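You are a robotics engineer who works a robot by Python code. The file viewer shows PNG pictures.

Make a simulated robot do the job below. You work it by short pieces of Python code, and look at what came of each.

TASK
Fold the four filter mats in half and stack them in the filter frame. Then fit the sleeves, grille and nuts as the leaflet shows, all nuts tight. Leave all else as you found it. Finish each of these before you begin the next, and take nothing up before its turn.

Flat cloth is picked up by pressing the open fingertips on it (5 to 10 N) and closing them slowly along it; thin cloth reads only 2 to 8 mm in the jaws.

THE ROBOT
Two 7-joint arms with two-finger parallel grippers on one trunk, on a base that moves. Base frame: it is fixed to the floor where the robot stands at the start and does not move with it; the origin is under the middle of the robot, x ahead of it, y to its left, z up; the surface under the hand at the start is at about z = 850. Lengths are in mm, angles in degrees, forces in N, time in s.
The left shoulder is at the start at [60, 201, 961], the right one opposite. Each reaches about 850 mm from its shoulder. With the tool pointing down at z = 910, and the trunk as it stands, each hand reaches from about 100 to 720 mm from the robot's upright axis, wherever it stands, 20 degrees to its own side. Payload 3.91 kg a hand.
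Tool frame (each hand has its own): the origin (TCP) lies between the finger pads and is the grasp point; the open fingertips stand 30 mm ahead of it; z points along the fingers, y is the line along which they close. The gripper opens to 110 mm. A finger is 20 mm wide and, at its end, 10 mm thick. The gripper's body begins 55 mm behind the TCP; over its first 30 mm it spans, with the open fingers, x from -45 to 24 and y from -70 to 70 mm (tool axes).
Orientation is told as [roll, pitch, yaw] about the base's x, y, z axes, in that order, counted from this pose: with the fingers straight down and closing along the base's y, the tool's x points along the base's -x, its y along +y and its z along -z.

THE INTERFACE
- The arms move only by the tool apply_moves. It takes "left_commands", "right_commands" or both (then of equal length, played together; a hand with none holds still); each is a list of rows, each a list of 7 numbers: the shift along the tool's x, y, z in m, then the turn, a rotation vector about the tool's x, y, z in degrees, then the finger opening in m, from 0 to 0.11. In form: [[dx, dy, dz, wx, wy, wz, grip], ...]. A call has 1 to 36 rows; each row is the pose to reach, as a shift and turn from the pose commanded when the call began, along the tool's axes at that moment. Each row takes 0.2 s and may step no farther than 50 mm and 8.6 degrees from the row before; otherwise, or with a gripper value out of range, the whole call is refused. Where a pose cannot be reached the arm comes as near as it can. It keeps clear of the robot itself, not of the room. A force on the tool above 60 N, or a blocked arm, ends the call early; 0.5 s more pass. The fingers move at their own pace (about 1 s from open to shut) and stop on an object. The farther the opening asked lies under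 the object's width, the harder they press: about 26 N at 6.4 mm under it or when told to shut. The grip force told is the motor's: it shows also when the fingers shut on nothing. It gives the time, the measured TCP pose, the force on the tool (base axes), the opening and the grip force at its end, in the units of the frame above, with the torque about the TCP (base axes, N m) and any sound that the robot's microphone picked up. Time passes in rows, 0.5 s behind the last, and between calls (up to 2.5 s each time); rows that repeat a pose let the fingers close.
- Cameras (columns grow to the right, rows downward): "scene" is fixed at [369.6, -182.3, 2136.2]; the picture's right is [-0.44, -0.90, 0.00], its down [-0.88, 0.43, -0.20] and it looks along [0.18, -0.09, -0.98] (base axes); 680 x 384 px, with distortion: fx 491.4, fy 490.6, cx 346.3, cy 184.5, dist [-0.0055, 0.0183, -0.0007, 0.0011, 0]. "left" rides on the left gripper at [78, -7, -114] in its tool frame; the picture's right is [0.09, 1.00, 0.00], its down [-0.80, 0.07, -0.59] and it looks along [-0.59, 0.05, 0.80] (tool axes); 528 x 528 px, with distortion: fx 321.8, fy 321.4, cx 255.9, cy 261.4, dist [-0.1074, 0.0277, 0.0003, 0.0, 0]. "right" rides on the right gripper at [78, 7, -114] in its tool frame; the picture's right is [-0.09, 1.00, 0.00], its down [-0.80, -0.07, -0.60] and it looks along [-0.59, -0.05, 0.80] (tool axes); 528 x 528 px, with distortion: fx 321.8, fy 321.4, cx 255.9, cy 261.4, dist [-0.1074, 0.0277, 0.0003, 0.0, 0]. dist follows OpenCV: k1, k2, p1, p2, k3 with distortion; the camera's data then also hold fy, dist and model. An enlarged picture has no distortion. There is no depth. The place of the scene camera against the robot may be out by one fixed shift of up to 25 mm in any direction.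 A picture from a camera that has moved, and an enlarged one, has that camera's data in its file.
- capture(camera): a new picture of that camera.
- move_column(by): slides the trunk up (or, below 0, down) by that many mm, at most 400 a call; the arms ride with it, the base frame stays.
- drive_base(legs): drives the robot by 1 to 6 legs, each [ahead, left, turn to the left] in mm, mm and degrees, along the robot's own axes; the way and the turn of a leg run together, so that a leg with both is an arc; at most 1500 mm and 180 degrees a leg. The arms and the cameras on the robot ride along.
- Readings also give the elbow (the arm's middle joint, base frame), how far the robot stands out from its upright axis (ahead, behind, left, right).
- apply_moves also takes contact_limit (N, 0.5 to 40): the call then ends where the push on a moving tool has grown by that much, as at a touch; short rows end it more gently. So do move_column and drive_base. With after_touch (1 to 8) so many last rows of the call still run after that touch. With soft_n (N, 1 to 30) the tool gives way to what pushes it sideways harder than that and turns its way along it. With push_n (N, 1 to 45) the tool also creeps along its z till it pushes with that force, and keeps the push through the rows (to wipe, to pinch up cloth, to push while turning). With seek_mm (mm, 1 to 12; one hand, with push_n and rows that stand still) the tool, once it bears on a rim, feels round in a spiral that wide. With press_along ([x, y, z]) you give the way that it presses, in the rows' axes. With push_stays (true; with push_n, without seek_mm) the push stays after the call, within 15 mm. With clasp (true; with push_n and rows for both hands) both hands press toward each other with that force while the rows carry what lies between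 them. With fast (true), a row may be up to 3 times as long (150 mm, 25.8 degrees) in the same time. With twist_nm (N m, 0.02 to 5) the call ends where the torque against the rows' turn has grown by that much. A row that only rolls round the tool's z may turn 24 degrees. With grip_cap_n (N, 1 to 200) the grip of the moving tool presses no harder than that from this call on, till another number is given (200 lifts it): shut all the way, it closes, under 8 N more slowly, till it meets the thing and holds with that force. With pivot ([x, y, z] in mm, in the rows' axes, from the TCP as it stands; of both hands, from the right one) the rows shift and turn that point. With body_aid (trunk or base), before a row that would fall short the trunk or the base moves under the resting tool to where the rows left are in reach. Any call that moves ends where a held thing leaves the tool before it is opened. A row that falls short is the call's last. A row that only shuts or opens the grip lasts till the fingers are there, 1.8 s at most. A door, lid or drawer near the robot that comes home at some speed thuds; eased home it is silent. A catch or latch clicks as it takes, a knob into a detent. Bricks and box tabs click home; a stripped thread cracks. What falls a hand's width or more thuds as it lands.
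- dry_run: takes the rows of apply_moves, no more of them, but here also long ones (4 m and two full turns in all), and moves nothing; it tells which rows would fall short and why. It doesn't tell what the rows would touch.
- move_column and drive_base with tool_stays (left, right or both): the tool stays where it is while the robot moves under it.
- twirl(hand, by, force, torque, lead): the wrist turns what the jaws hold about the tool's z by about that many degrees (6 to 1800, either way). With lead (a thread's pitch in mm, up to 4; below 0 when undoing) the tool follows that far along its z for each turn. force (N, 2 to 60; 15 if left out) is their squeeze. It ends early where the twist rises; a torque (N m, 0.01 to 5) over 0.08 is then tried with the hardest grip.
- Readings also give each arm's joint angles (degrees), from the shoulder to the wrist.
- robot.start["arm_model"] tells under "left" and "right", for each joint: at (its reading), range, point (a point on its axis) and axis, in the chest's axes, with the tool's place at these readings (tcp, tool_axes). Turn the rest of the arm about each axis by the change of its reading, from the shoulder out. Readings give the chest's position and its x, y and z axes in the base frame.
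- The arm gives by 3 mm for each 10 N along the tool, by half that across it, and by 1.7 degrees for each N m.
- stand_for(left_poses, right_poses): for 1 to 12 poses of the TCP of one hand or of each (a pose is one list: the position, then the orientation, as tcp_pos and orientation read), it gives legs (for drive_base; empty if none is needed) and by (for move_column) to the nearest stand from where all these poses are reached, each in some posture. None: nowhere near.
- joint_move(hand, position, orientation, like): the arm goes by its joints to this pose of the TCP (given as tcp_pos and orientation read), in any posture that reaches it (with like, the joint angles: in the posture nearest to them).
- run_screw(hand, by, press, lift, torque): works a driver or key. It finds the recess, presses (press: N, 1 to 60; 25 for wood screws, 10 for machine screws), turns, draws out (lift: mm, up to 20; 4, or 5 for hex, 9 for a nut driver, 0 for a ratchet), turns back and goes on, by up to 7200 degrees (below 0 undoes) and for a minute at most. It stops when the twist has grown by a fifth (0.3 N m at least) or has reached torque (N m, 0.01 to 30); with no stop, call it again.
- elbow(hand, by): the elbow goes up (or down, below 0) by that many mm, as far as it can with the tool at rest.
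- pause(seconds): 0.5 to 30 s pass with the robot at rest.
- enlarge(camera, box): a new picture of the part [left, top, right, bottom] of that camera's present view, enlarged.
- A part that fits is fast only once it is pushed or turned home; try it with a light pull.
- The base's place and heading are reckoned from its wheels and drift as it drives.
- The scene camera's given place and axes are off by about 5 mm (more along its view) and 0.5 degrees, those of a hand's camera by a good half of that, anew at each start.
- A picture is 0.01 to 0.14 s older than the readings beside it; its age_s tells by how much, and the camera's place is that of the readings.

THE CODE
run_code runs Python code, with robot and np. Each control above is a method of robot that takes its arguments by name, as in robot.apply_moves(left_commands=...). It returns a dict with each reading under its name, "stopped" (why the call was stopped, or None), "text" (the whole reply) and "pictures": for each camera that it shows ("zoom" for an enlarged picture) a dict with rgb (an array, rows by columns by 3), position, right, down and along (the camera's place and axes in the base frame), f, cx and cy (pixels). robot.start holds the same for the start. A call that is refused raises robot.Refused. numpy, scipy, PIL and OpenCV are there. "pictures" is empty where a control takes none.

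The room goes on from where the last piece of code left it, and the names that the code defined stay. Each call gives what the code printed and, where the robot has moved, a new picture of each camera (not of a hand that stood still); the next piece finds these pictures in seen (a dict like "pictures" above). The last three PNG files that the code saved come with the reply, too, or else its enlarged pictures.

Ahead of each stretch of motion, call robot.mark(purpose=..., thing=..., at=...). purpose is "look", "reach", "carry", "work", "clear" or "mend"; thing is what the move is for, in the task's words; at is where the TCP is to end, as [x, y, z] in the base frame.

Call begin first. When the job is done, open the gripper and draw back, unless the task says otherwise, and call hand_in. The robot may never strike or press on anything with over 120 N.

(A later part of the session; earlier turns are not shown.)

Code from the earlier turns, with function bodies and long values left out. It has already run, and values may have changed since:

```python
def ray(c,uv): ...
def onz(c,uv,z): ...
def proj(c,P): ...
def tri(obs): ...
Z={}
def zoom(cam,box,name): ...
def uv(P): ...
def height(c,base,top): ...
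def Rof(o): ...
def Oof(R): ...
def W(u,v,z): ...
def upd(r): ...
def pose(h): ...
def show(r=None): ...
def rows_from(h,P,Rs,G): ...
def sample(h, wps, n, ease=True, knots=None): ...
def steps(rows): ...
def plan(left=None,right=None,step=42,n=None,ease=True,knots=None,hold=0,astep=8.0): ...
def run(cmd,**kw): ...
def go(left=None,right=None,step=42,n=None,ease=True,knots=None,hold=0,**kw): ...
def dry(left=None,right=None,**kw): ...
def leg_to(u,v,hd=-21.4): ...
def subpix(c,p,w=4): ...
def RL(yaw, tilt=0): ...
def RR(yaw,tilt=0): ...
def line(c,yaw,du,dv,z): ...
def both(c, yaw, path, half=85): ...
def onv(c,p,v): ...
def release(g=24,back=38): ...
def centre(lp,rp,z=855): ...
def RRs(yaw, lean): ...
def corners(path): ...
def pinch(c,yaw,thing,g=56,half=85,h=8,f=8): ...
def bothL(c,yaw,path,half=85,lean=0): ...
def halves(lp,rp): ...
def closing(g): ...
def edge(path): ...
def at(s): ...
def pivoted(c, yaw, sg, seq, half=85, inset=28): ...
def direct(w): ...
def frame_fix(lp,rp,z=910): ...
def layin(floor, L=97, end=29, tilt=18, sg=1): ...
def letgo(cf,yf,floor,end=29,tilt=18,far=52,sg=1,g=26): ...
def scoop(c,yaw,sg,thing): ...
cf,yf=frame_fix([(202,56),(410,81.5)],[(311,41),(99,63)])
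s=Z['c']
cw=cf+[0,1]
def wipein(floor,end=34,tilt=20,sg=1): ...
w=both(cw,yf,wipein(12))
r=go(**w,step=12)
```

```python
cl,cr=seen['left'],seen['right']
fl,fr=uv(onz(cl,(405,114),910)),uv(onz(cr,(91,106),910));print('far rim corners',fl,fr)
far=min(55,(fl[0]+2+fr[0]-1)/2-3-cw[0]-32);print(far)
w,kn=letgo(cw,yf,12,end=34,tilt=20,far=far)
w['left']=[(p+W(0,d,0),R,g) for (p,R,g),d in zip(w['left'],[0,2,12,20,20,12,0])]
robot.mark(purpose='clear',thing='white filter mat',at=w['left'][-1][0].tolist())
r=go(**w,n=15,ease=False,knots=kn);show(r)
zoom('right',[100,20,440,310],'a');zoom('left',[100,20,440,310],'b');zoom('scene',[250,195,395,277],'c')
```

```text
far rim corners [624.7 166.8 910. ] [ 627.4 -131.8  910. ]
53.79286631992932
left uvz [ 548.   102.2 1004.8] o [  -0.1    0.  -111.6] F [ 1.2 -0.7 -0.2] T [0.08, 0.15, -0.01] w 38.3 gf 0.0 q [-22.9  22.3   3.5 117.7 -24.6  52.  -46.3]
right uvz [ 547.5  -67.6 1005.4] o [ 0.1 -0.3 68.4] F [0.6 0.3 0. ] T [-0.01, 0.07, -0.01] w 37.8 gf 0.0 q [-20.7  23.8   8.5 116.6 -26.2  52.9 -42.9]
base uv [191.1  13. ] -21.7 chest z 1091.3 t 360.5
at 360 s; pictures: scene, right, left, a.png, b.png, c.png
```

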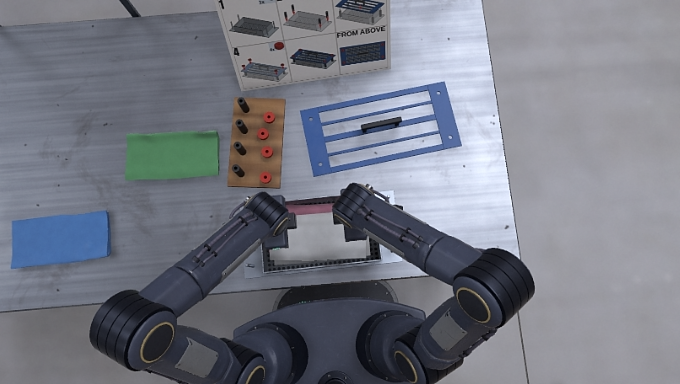

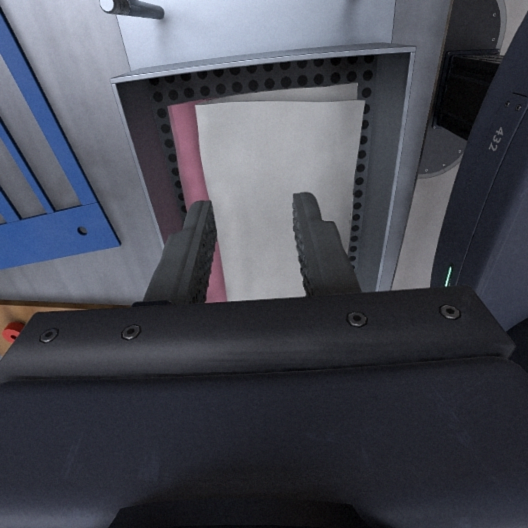

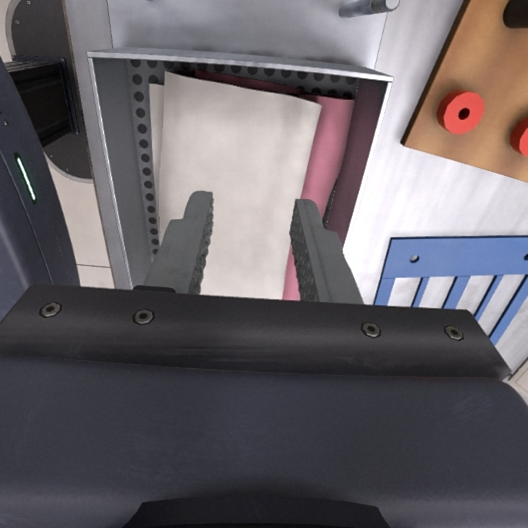

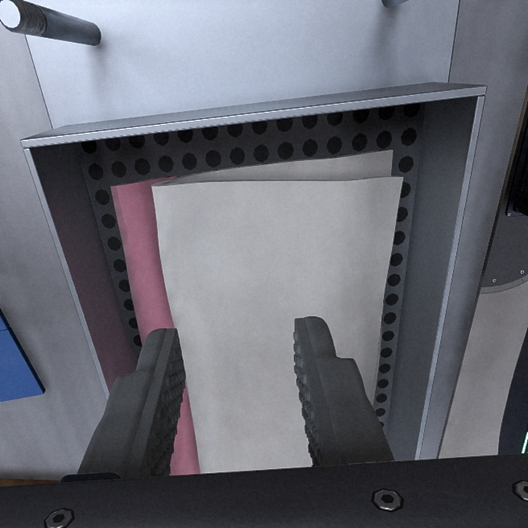

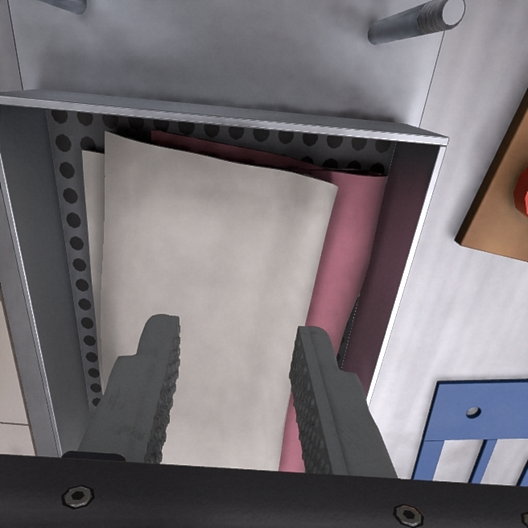

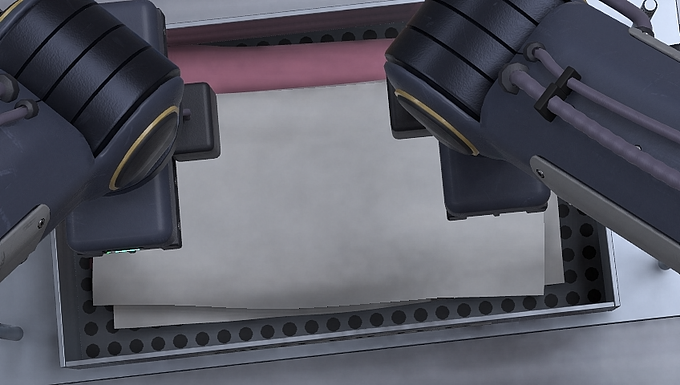

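```python
cl,cr=seen['left'],seen['right']
print('white L top/bot/crease',uv(onz(cl,[(165,71),(150,84),(321,104)],870)).ravel(),'R',uv(onz(cr,[(365,100),(358,83),(195,105)],870)).ravel(),'pink crease',uv(onz(cl,(354,99),862)),uv(onz(cr,(168,105),862)))
robot.mark(purpose='reach',thing='green filter mat',at=W(830,478,889).tolist())
r=upd(robot.drive_base(legs=[leg_to(196,385)]))
c=(846,394);yaw=-2.5
w=both(c,yaw,[(-16,70,-4,38)]);dry(**w,step=32)
r=go(**w,step=32);show(r)
```

```text
white L top/bot/crease [480.7 155.5 870.  469.6 146.5 870.  591.8 142.6 870. ] R [ 465.7  -98.1  870.   471.6 -109.9  870.   588.2 -105.3  870. ] pink crease [617.2 147.4 862. ] [ 609.9 -106.3  862. ]
every row is in reach
left uvz [835.7 480.5 950.7] o [  -4.1    0.  -113.9] F [-0.3 -0.2 -0.2] T [0.04, -0.03, -0.01] w 38.3 gf 0.0 q [-10.2  66.3   3.8  44.5 -22.9  78.8 -73.2]
right uvz [827.8 310.4 951. ] o [ 3.9  0.1 66.2] F [0.5 0.  0.2] T [0.0, 0.07, -0.02] w 37.8 gf 0.0 q [-11.4  66.3   6.6  46.  -24.8  78.2 -65.2]
base uv [197.1 385.7] -21.6 chest z 1091.4 t 365.8
at 366 s; pictures: scene, right, left
```

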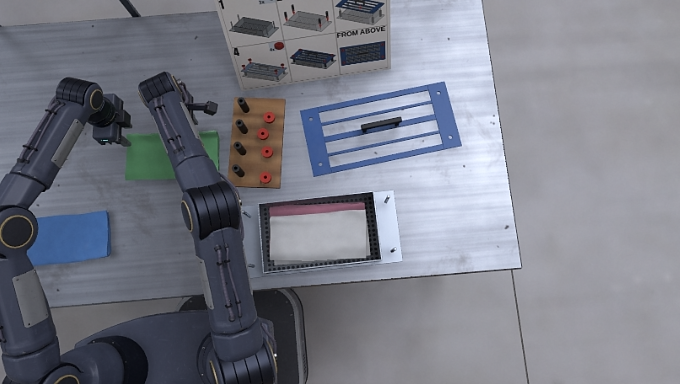

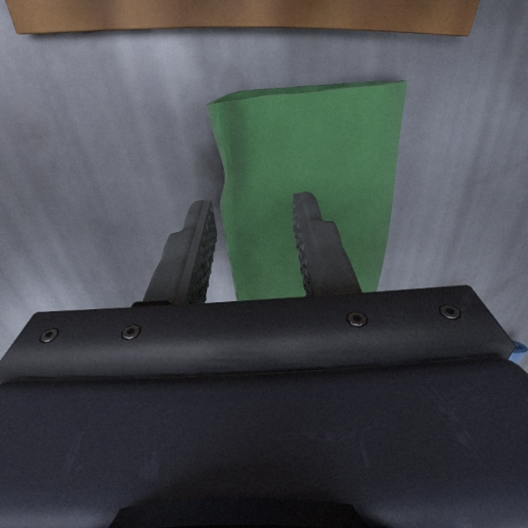

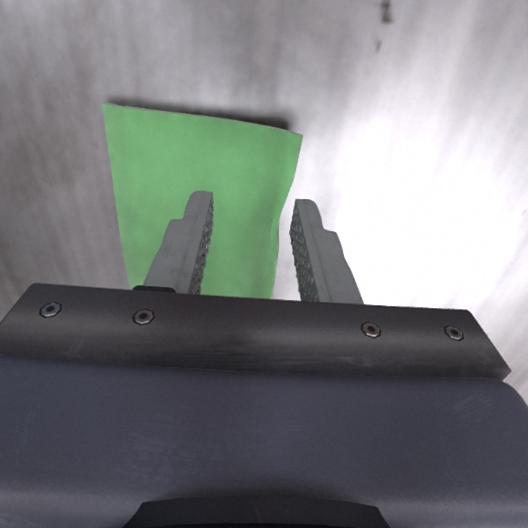

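```python
cl,cr=seen['left'],seen['right']
FL=uv(onz(cl,(102,103),860))+[2.3,-1.5,0];FR=uv(onz(cr,(406,81),860))+[-1,1,0]
CL=uv(onz(cl,[(303,135),(287,185),(279,215)],868))+[2.3,-1.5,0];CRr=uv(onz(cr,[(207,104),(222,165),(220,200)],870))+[-1,1,0]
print(FL,FR,CL,CRr)
d=FL-FR;yaw=np.degrees(np.arctan2(-d[0],d[1]));m=(FL+FR)/2
c=(CL[1,:2]+CRr[1,:2])/2;c[1]=(m[1]+(CL[0,1]+CRr[0,1])/2)/2;print(c,yaw,'free->lip',c[0]-m[0])
r=scoop(c,yaw,1,'green filter mat')
zoom('right',[170,70,490,310],'a');zoom('left',[20,70,340,310],'b')
```

```text
[733.8 520.3 860. ] [723.9 267.7 860. ] [[859.  508.6 868. ]
 [852.6 476.3 868. ]
 [849.3 454.1 868. ]] [[842.7 263.9 870. ]
 [841.  300.2 870. ]
 [846.8 323.2 870. ]]
[846.8 390.1] -2.2400972387927682 free->lip 117.93068236305908
left uvz [824.3 476.1 888.4] o [   0.3   -0.5 -114. ] F [ 1.  -0.6  2.4] T [0.0, -0.02, -0.01] w 5.1 gf 20.4 q [ -9.1  66.3   2.6  56.5 -24.6  62.6 -69.8]
right uvz [817.7 307.1 887.8] o [-0.2 -0.1 66.5] F [ 1.  -0.9  3.9] T [0.0, -0.01, -0.04] w 5.1 gf 26.8 q [ -9.9  66.7   4.7  57.3 -27.1  62.8 -62.3]
base uv [197.1 385.7] -21.6 chest z 1091.4 t 370.3
at 370 s; pictures: scene, right, left, a.png, b.png
```

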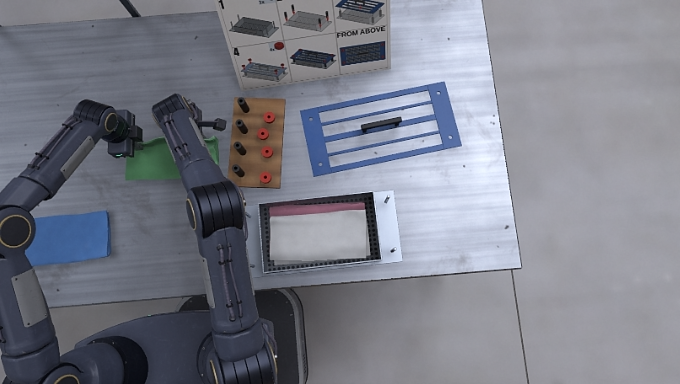

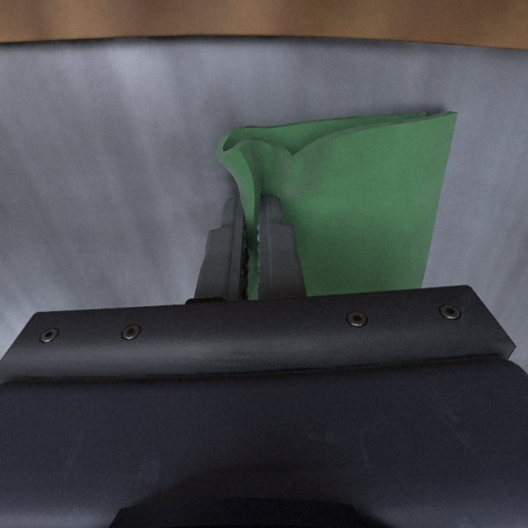

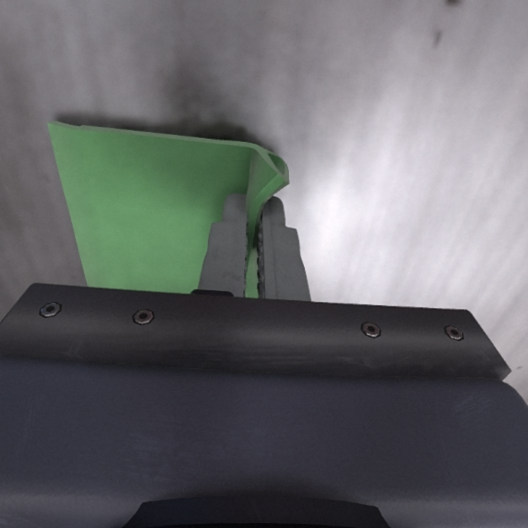

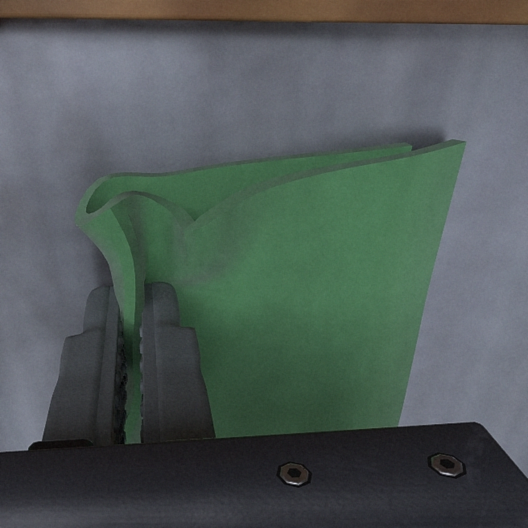

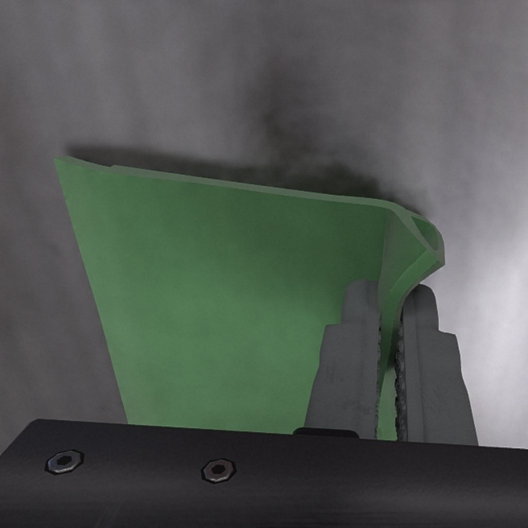

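```python
w=both(c,yaw,[(-30,30,0,0),(-55,80,0,0),(-100,130,0,0),(-220,190,0,0),(-360,205,0,0)])
robot.mark(purpose='carry',thing='green filter mat',at=W(575,105,915).tolist())
r=go(**w,step=26);show(r)
assert r['left_grip_width']>2.5 and r['right_grip_width']>2.5
zoom('left',[190,60,330,200],'a');zoom('right',[190,60,330,200],'b')
r=upd(robot.drive_base(legs=[leg_to(192,0)]));show(r)
```

```text
left uvz [ 490.7  487.4 1085.4] o [  -0.4    0.1 -113.5] F [ 0.5 -0.7 -0.4] T [0.06, 0.01, -0.02] w 5.1 gf 20.2 q [-24.9   5.3  10.3 120.8 -18.5  67.4 -47.5]
right uvz [ 483.6  319.3 1085.1] o [ 0.3  0.4 66.4] F [0.6 0.2 0. ] T [-0.02, 0.01, -0.03] w 4.8 gf 26.2 q [-28.3   9.7  14.1 118.9 -18.6  67.2 -35.8]
base uv [197.1 385.7] -21.6 chest z 1091.4 t 375.3
left uvz [ 483.6  103.5 1085.7] o [  -0.3    0.4 -113.6] F [ 0.3 -0.3 -0.1] T [0.01, 0.0, -0.02] w 5.1 gf 20.5 q [-25.    5.3  10.3 120.7 -18.8  67.6 -47.3]
right uvz [ 476.6  -65.3 1085.1] o [ 0.2  0.1 66.3] F [0.4 0.  0. ] T [-0.02, 0.0, -0.04] w 4.8 gf 25.7 q [-28.2   9.6  14.1 119.  -18.5  66.9 -36. ]
base uv [188.6  -1.2] -21.6 chest z 1091.4 t 379.4
at 380 s; pictures: scene, right, left, a.png, b.png
```

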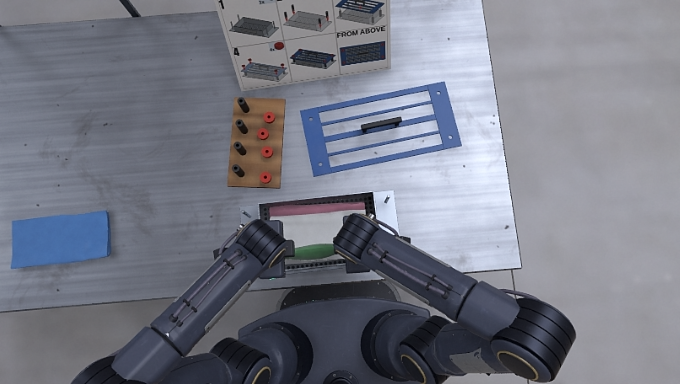

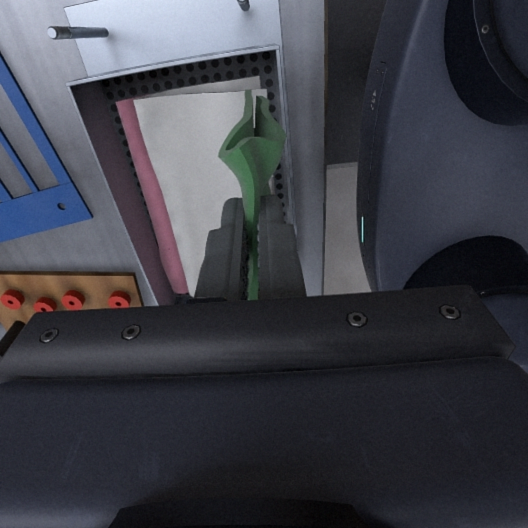

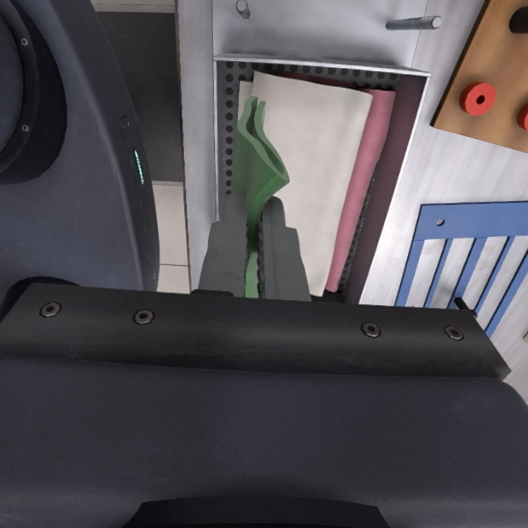

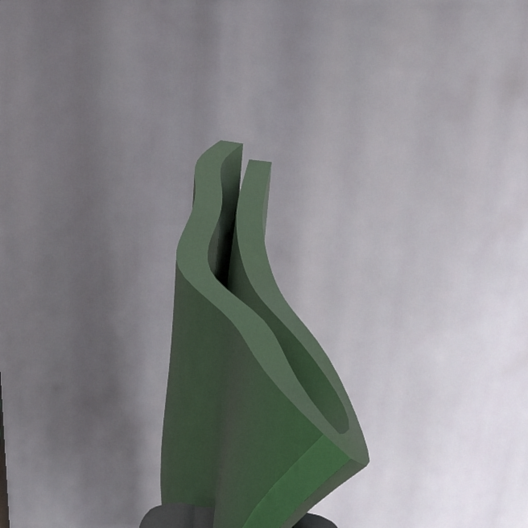

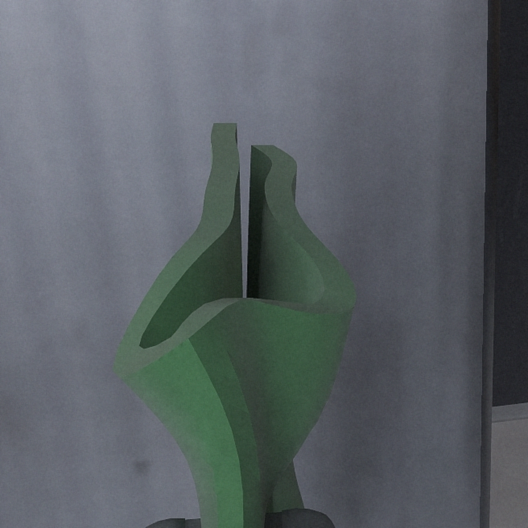

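```python
cf,yf=frame_fix([(215,57),(431.5,73)],[(279,45.5),(66,83)])
cw=cf+[0,2]
w=both(cw,yf,[(-100,172,0,0),(-113,145,0,0),(-112,120,0,0)])
robot.mark(purpose='carry',thing='green filter mat',at=line(cw,yf,38,85,915).tolist())
r=go(**w,step=20)
p=[(-88,108,5),(-56,89,11),(-26,73,16),(0,61,19),(18,47,21),(28,37,22)]
w=both(cw,yf,[(a,h,-t,0) for a,h,t in p])
r=go(**w,step=12);show(r)
zoom('right',[150,40,490,310],'a');zoom('left',[20,40,360,310],'b');zoom('scene',[250,195,395,277],'c')
```

```text
[450.9 166.  910.  626.6 166.6 910. ] 175.7 | [ 448.4 -132.6  910.   624.8 -132.6  910. ] 176.4 len 298.9
centre [537.7  16.8 910. ] yaw -0.4047619065266893
left uvz [577.9 103.6 915.1] o [ -21.9    0.3 -111.9] F [-0.6 -0.9  0.8] T [0.06, -0.14, -0.05] w 5.1 gf 20.0 q [ -9.6  45.1   5.5 101.1 -19.   62.4 -58.8]
right uvz [576.3 -66.6 915.8] o [22.  -0.3 68. ] F [0.1 0.2 0.1] T [-0.03, -0.04, -0.01] w 4.8 gf 25.9 q [-11.3  47.8   9.3  99.  -18.9  62.9 -53.4]
base uv [188.7  -1.2] -21.6 chest z 1091.4 t 387.0
at 387 s; pictures: scene, right, left, a.png, b.png, c.png
```

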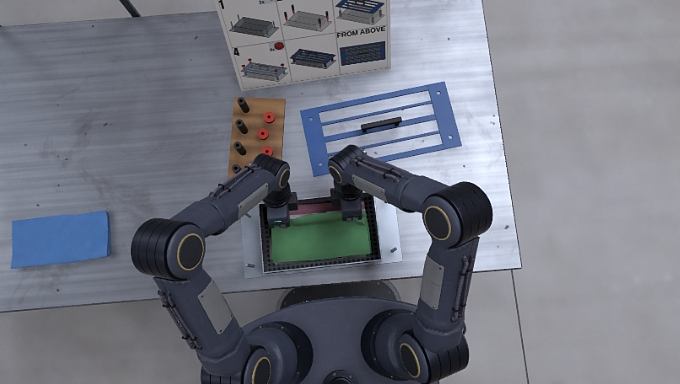

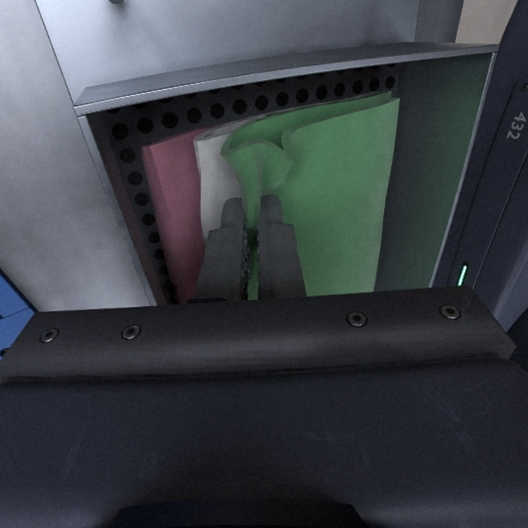

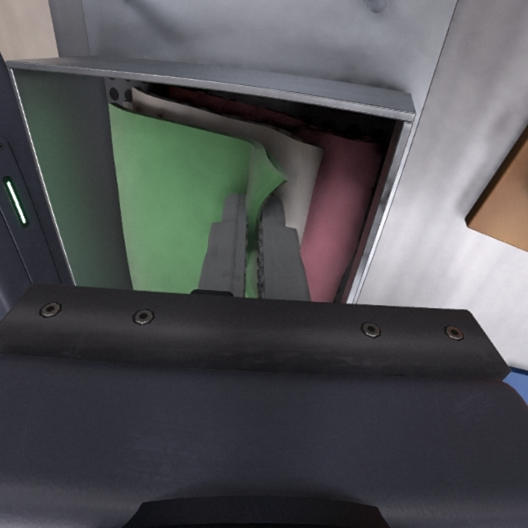

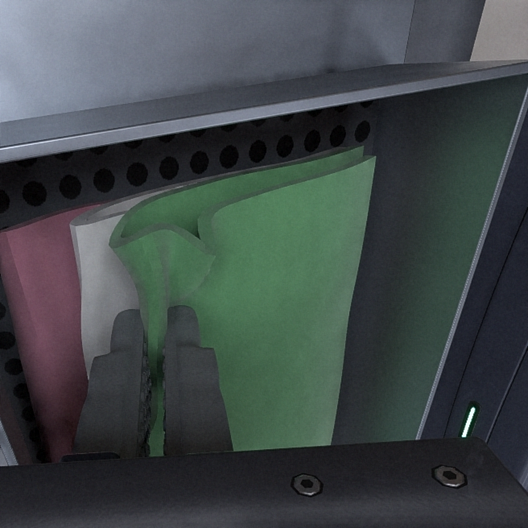

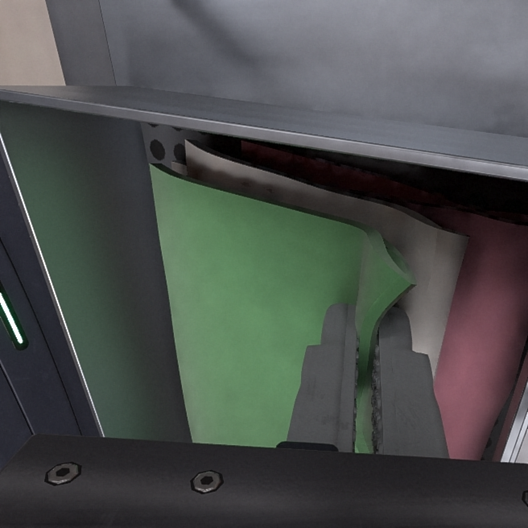

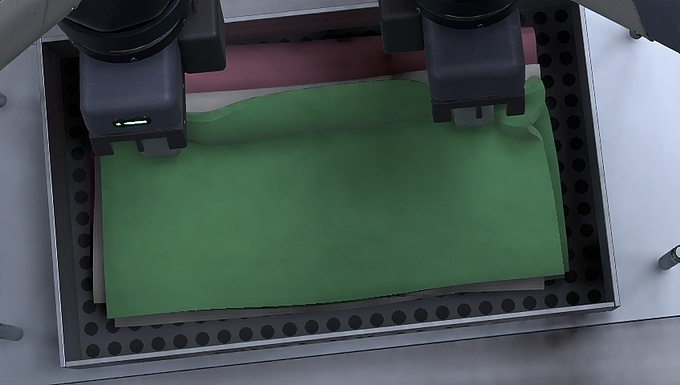

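```python
cl,cr=seen['left'],seen['right']
fl,fr=uv(onz(cl,(415,115),910)),uv(onz(cr,(73,108),910));print('far rim corners',fl,fr)
far=min(56,(fl[0]+2+fr[0]-1)/2-3-cw[0]-30);print(far)
w,kn=letgo(cw,yf,22,end=28,tilt=22,far=far)
robot.mark(purpose='clear',thing='green filter mat',at=w['left'][-1][0].tolist())
r=go(**w,n=15,ease=False,knots=kn);show(r)
zoom('right',[100,20,440,310],'a');zoom('left',[100,20,440,310],'b');zoom('scene',[250,195,395,277],'c')
```

```text
far rim corners [623.3 166.6 910. ] [ 626.3 -132.2  910. ]
54.62653280077632
left uvz [ 549.   103.5 1014.7] o [  -0.1   -0.1 -111.8] F [-0.5 -0.7  0. ] T [0.08, -0.05, 0.0] w 38.3 gf 0.1 q [-20.4  20.    4.9 117.5 -24.6  54.  -48.5]
right uvz [ 547.1  -66.3 1014.9] o [-0.1  0.1 68.3] F [ 0.6  0.  -0.1] T [0.03, 0.07, -0.03] w 37.8 gf 0.0 q [-23.6  23.8   8.1 115.1 -25.4  54.7 -41.5]
base uv [188.7  -1.2] -21.6 chest z 1091.3 t 390.6
at 391 s; pictures: scene, right, left, a.png, b.png, c.png
```

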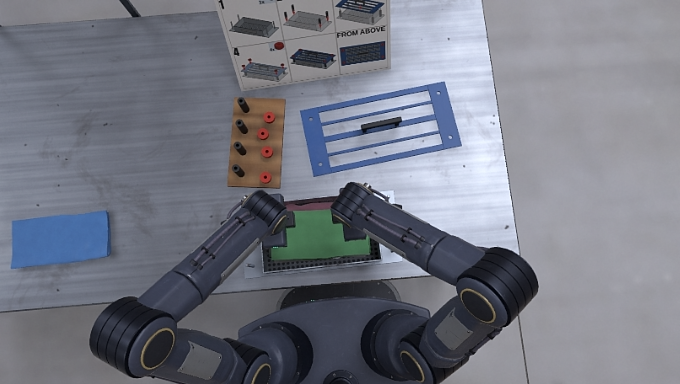

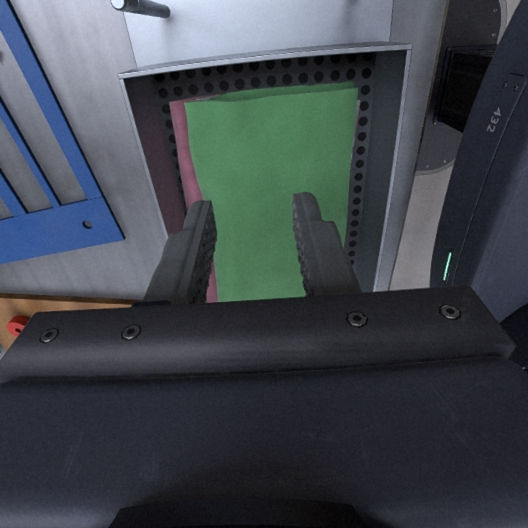

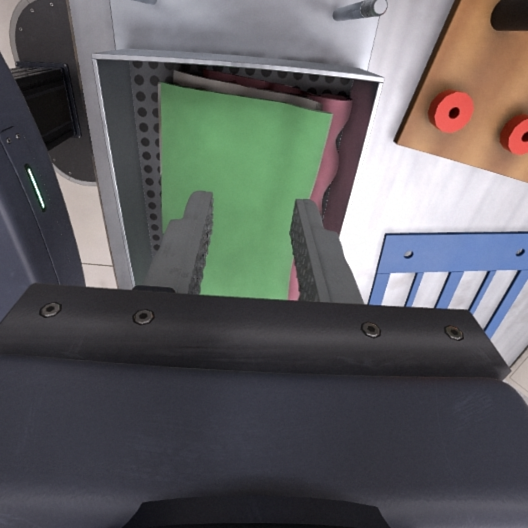

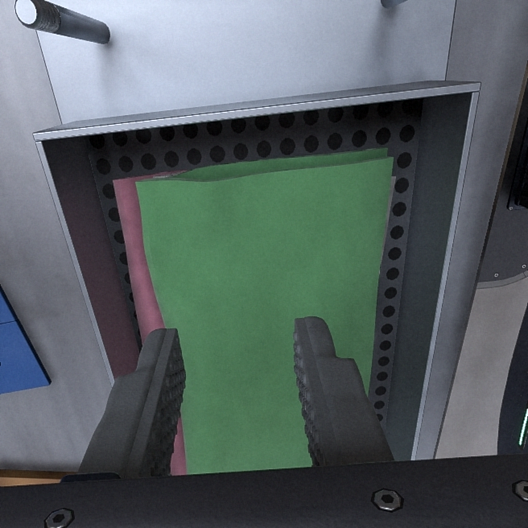

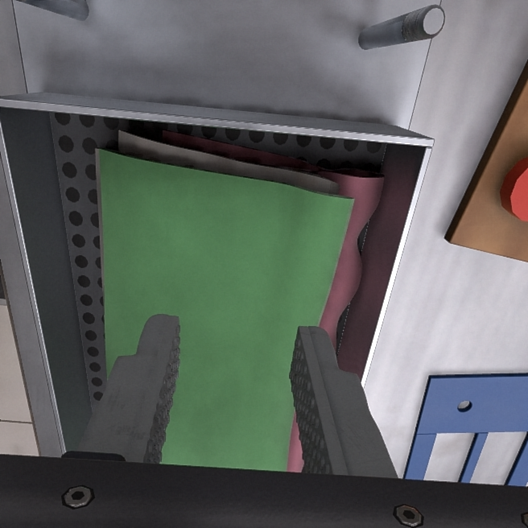

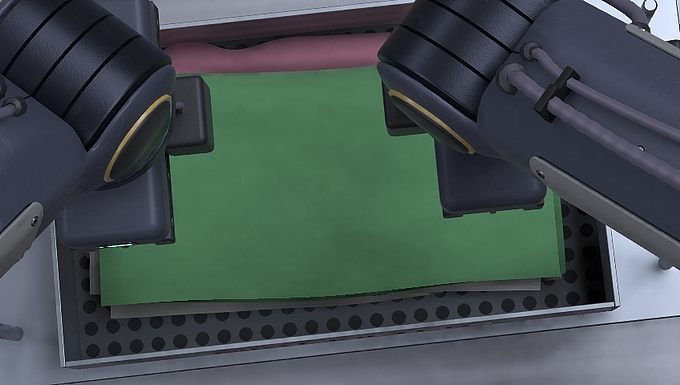

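```python
robot.mark(purpose='reach',thing='blue filter mat',at=W(548,775,889).tolist())
r=upd(robot.drive_base(legs=[leg_to(180,655)]))
c=(526,689);yaw=2.4
w=both(c,yaw,[(16,70,4,38)]);dry(**w,step=28)
r=go(**w,step=28);show(r)
zoom('scene',[232,183,412,285],'c')
```

```text
every row is in reach
left uvz [536.3 775.5 950.4] o [   3.7   -0.1 -109.2] F [ 0.2 -0.6  0.1] T [0.07, 0.03, -0.01] w 38.3 gf 0.0 q [-19.   24.5  -0.9 126.3 -34.4  37.  -40.8]
right uvz [543.3 605.4 951.3] o [-3.8  0.1 71.2] F [ 0.2  0.1 -0.2] T [0.01, 0.04, -0.02] w 37.8 gf 0.1 q [-27.2  33.5   4.6 118.6 -34.5  40.6 -33.4]
base uv [182.9 645.7] -21.4 chest z 1091.4 t 395.6
at 396 s; pictures: scene, right, left, c.png
```

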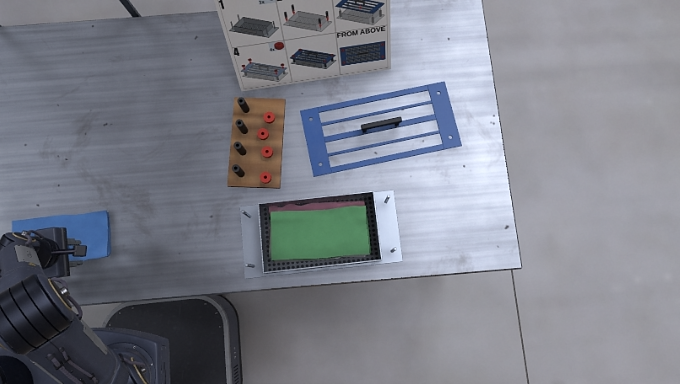

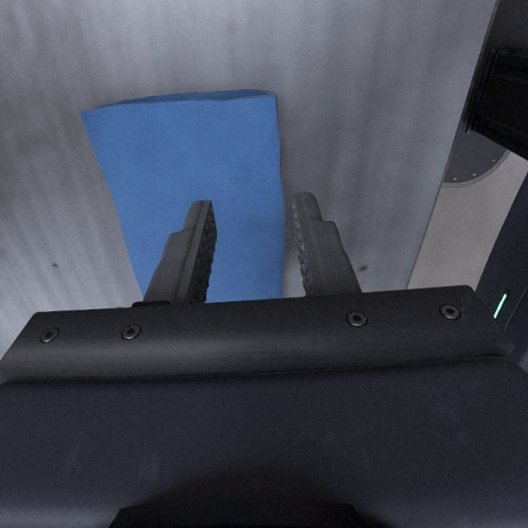

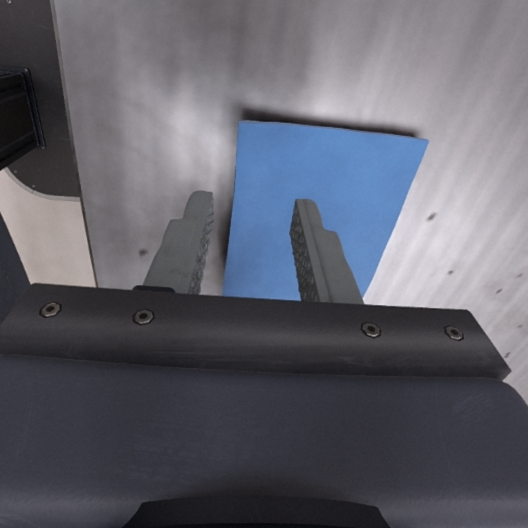

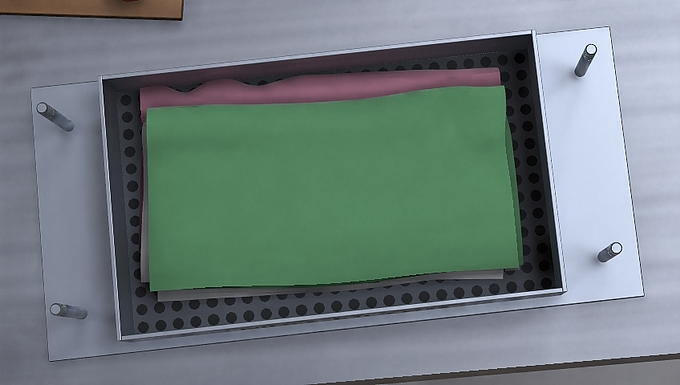

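```python
cl,cr=seen['left'],seen['right']
FL=uv(onz(cl,(429,140),860))+[2.3,-1.5,0];FR=uv(onz(cr,(81,112),860))+[-1,1,0]
CL=uv(onz(cl,[(238,121),(235,175)],862))+[2.3,-1.5,0];CRr=uv(onz(cr,[(276,94),(281,160)],862))+[-1,1,0]
print(FL,FR,CL,CRr)
d=CL[0]-CRr[0];yaw=np.degrees(np.arctan2(-d[0],d[1]));m=(FL+FR)/2
c=(CL[1,:2]+CRr[1,:2])/2;c[1]=(CL[0,1]+CRr[0,1])/2;print(c,yaw,'free->lip',c[0]-m[0])
r=scoop(c,yaw,-1,'blue filter mat')
zoom('right',[20,70,340,310],'a');zoom('left',[170,70,490,310],'b')
```

```text
[655.8 811.  860. ] [657.9 562.7 860. ] [[529.6 807.  862. ]
 [531.  772.7 862. ]] [[534.7 558.6 862. ]
 [532.  598.  862. ]]
[531.5 682.8] 1.176852280124112 free->lip -125.40022674545617
left uvz [555.6 768.1 887.5] o [   0.1   -0.1 -110.2] F [-0.5  0.   3.5] T [0.03, 0.06, -0.01] w 6.4 gf 3.7 q [-14.   38.1  -0.2 121.1 -39.   31.6 -39.3]
right uvz [558.9 598.6 887.8] o [ 0.1  0.  70. ] F [0.2 0.3 1.8] T [0.01, 0.11, -0.03] w 4.8 gf 16.0 q [-21.6  44.4   3.6 115.  -37.7  35.3 -33.4]
base uv [182.9 645.7] -21.4 chest z 1091.4 t 400.1
at 400 s; pictures: scene, right, left, a.png, b.png
```

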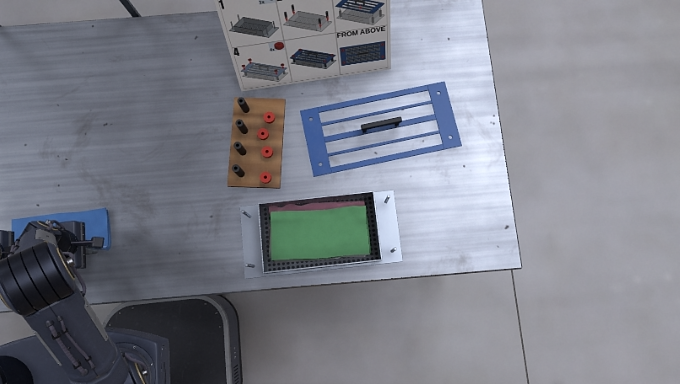

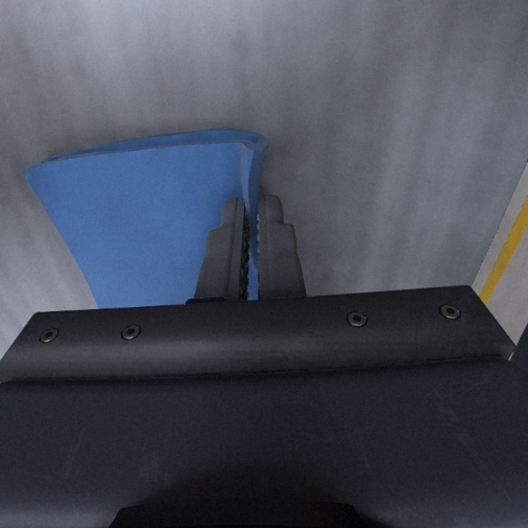

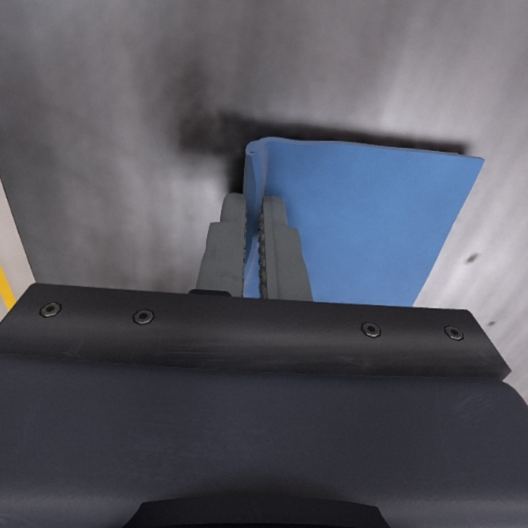

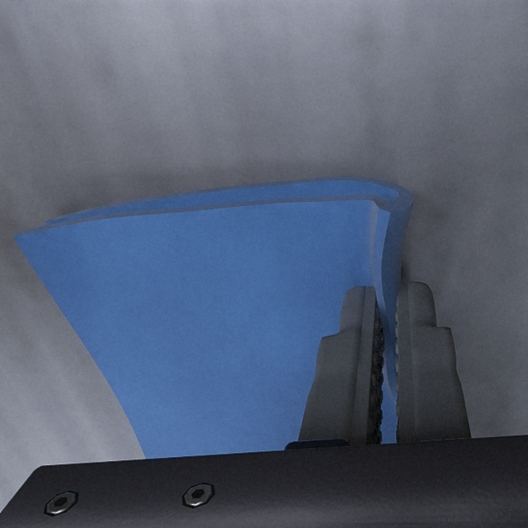

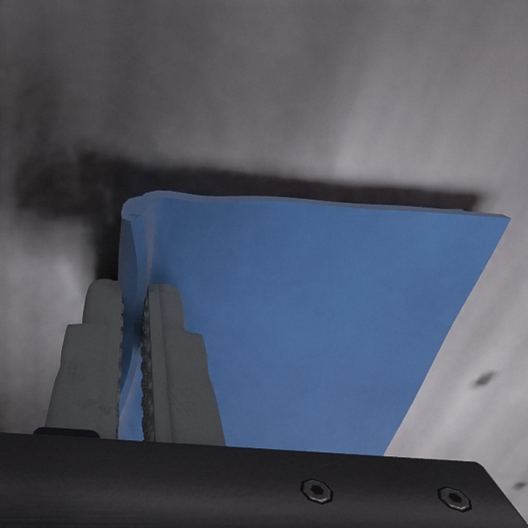

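```python
w=both(c,yaw,[(26,8,0,0),(32,30,0,0),(55,80,0,0),(85,135,0,0),(100,205,0,0)])
robot.mark(purpose='carry',thing='blue filter mat',at=W(500,105,925).tolist())
r=go(**w,step=20);show(r)
assert r['left_grip_width']>2.5 and r['right_grip_width']>2.5 and r['left_grasp_force']>3
zoom('left',[190,60,330,200],'a');zoom('right',[190,60,330,200],'b')
r=upd(robot.drive_base(legs=[leg_to(170,-20)]));show(r)
```

```text
left uvz [ 629.9  768.5 1084.7] o [   0.1    0.3 -110.2] F [ 0.2  0.  -0.2] T [0.01, 0.05, -0.01] w 5.9 gf 2.5 q [-13.3  24.1   9.8  94.9 -24.2  71.1 -56.1]
right uvz [ 632.5  600.6 1085.2] o [-0.2  0.  69.9] F [ 0.6  0.1 -0.2] T [0.02, 0.13, -0.03] w 4.8 gf 16.4 q [-19.9  31.1  12.8  89.5 -25.   72.5 -49.8]
base uv [182.9 645.7] -21.4 chest z 1091.3 t 403.4
Traceback (most recent call last):
  File "code101", line 5, in <module>
    assert r['left_grip_width']>2.5 and r['right_grip_width']>2.5 and r['left_grasp_force']>3
           ^^^^^^^^^^^^^^^^^^^^^^^^^^^^^^^^^^^^^^^^^^^^^^^^^^^^^^^^^^^^^^^^^^^^^^^^^^^^^^^^^^
AssertionError
at 404 s; pictures: scene, right, left
```

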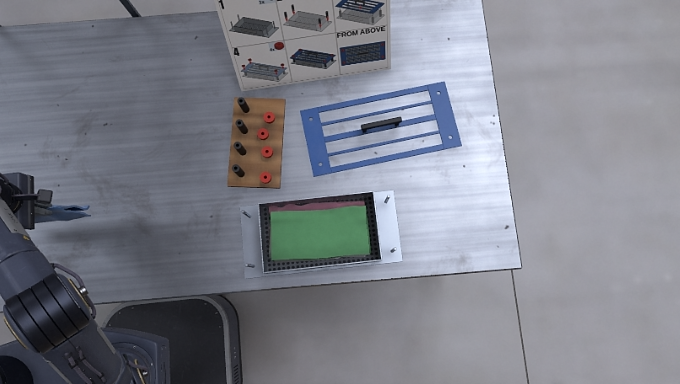

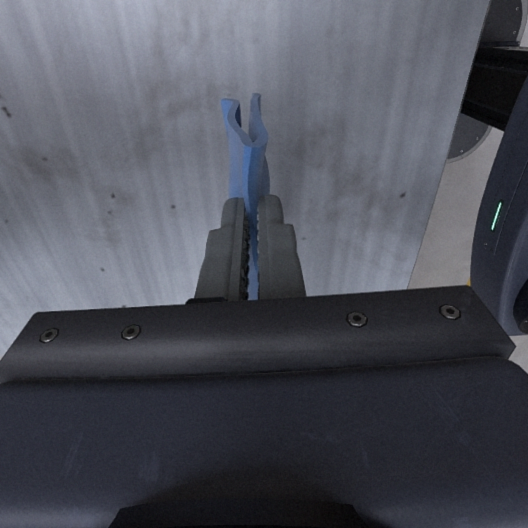

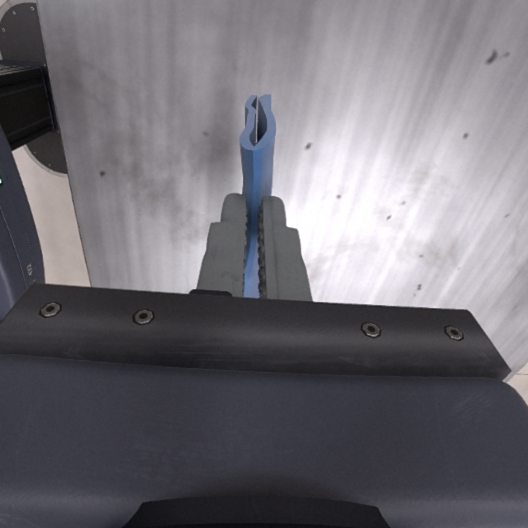

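```python
r=upd(robot.drive_base(legs=[leg_to(176,-18)]));show(r)
```

```text
left uvz [ 622.3  106.2 1084.7] o [   0.1    0.3 -110.6] F [ 0.4  0.  -0.2] T [-0.01, 0.06, -0.02] w 5.9 gf 2.9 q [-13.2  24.    9.8  95.  -24.2  71.1 -56.1]
right uvz [ 623.7  -62.3 1085.3] o [-0.3  0.1 69.5] F [ 0.3  0.2 -0.2] T [0.02, 0.08, -0.02] w 4.8 gf 15.4 q [-20.   31.1  12.8  89.5 -25.   72.5 -49.8]
base uv [172.8  -7.9] -22.1 chest z 1091.4 t 409.0
at 409 s; pictures: scene, right, left
```

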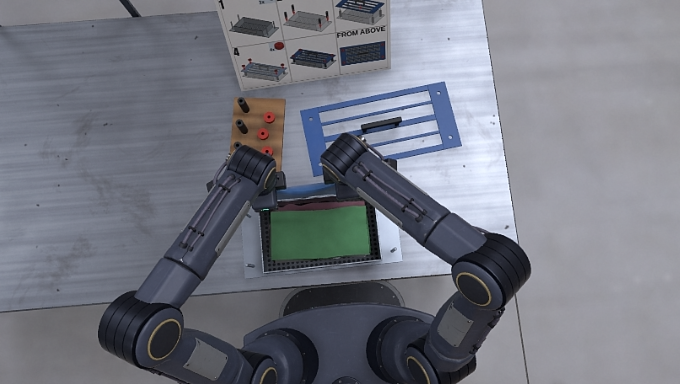

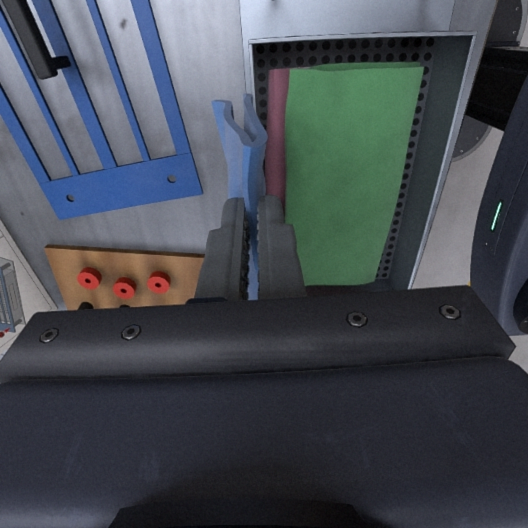

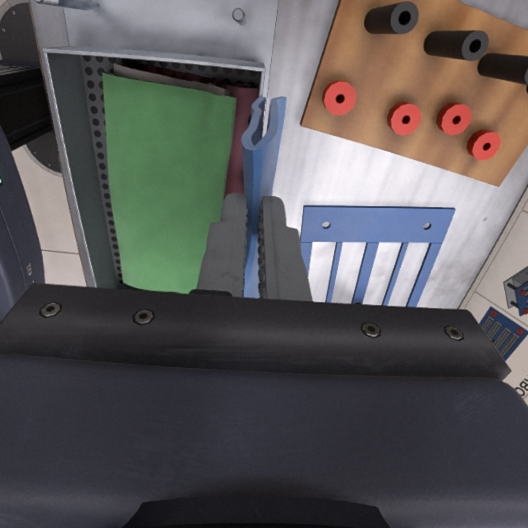

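```python
F3=dict(seen)
cf,yf=frame_fix([(41,48.5),(267,62)],[(476,32),(247,39)])
cw=cf+[0,2]
w=both(cw,yf,[(104,170,0,0),(111,145,0,0),(110,128,0,0)])
robot.mark(purpose='carry',thing='blue filter mat',at=line(cw,yf,-44,85,925).tolist())
r=go(**w,step=18)
p=[(88,116,5),(56,97,11),(26,81,16),(-2,69,19),(-22,56,21),(-33,46,22)]
w=both(cw,yf,[(a,h,t,0) for a,h,t in p]);dry(**w,step=12)
r=go(**w,step=12);show(r)
zoom('right',[20,40,360,310],'a');zoom('left',[150,40,490,310],'b');zoom('scene',[250,195,395,277],'c')
```

```text
[448.6 163.4 910.  628.2 166.6 910. ] 179.7 | [ 447.9 -134.8  910.   625.  -137.8  910. ] 177.1 len 301.3
centre [537.4  14.3 910. ] yaw -0.37330650982511676
every row is in reach
left uvz [493.7 102.1 923.8] o [  22.1   -0.1 -111.9] F [ 0.9 -0.1 -0.9] T [-0.01, 0.11, -0.03] w 4.2 gf 26.2 q [-40.4  27.8 -15.9 144.5 -99.8  20.   31.6]
right uvz [492.2 -68.2 924.5] o [-21.9   0.   68.1] F [ 0.8 -0.1  0.2] T [0.05, 0.16, -0.03] w 4.4 gf 26.4 q [-52.6  34.8 -15.  138.  -81.5  20.7  26.5]
base uv [172.7  -8. ] -22.1 chest z 1090.8 t 418.7
at 419 s; pictures: scene, right, left, a.png, b.png, c.png
```

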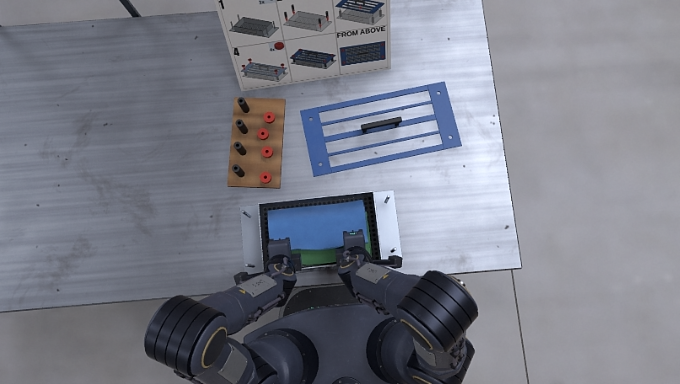

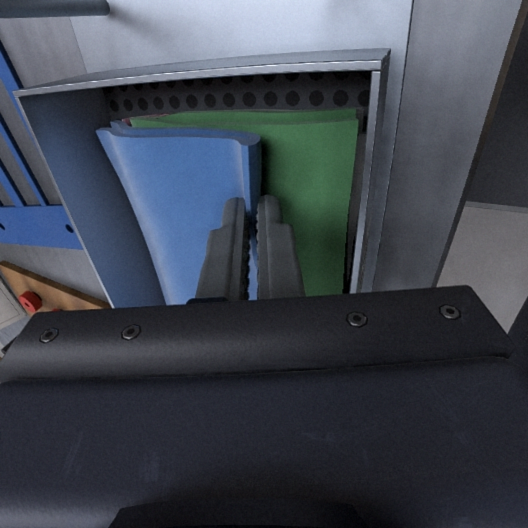

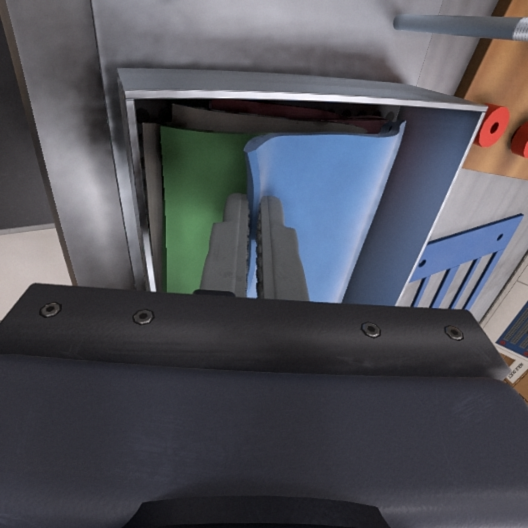

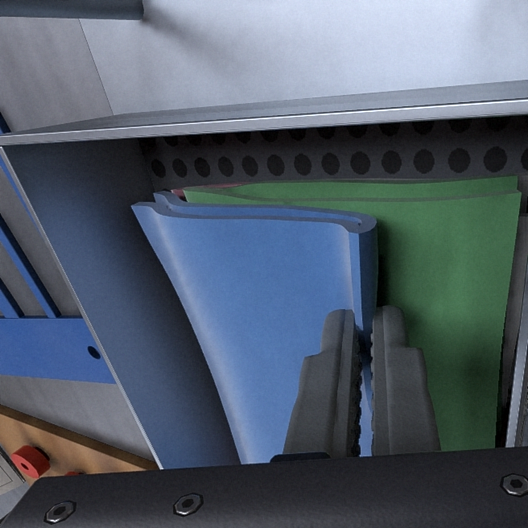

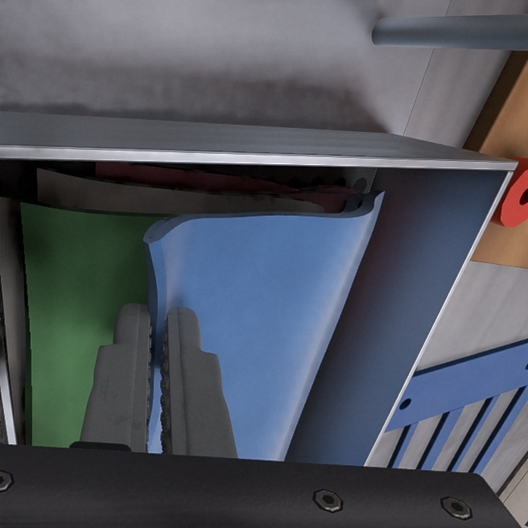

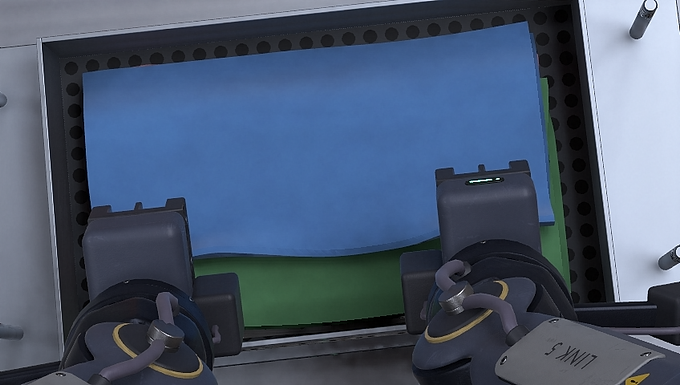

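```python
cl,cr=seen['left'],seen['right']
nl,nr=uv(onz(cl,(125,91),910)),uv(onz(cr,(381,61),910));print('near rim corners',nl,nr)
far=min(54,cw[0]-((nl[0]+2+nr[0]-1)/2+3)-31);print(far)
w,kn=letgo(cw,yf,31,end=33,tilt=22,far=far,sg=-1)
dry(**w,n=15,ease=False,knots=kn)
robot.mark(purpose='clear',thing='blue filter mat',at=w['left'][-1][0].tolist())
r=go(**w,n=15,ease=False,knots=kn);show(r)
zoom('right',[100,20,440,310],'a');zoom('left',[100,20,440,310],'b');zoom('scene',[250,195,395,277],'c')
```

```text
near rim corners [449.9 163.2 910. ] [ 449.5 -135.9  910. ]
53.1773364657999
every row is in reach
left uvz [ 528.1  102.2 1024.6] o [  -0.2    0.1 -111.5] F [ 0.2 -0.3  0.2] T [0.04, 0.04, -0.01] w 37.8 gf 0.0 q [-14.4  17.1  10.6 118.4 -25.8  56.6 -48. ]
right uvz [ 527.1  -68.7 1024.6] o [-0.1 -0.2 68.3] F [0.4 0.4 0. ] T [-0.05, 0.05, -0.03] w 37.8 gf 0.1 q [-19.8  24.1  15.5 114.  -27.1  57.5 -38.1]
base uv [172.7  -8. ] -22.1 chest z 1090.8 t 422.3
at 422 s; pictures: scene, right, left, a.png, b.png, c.png
```

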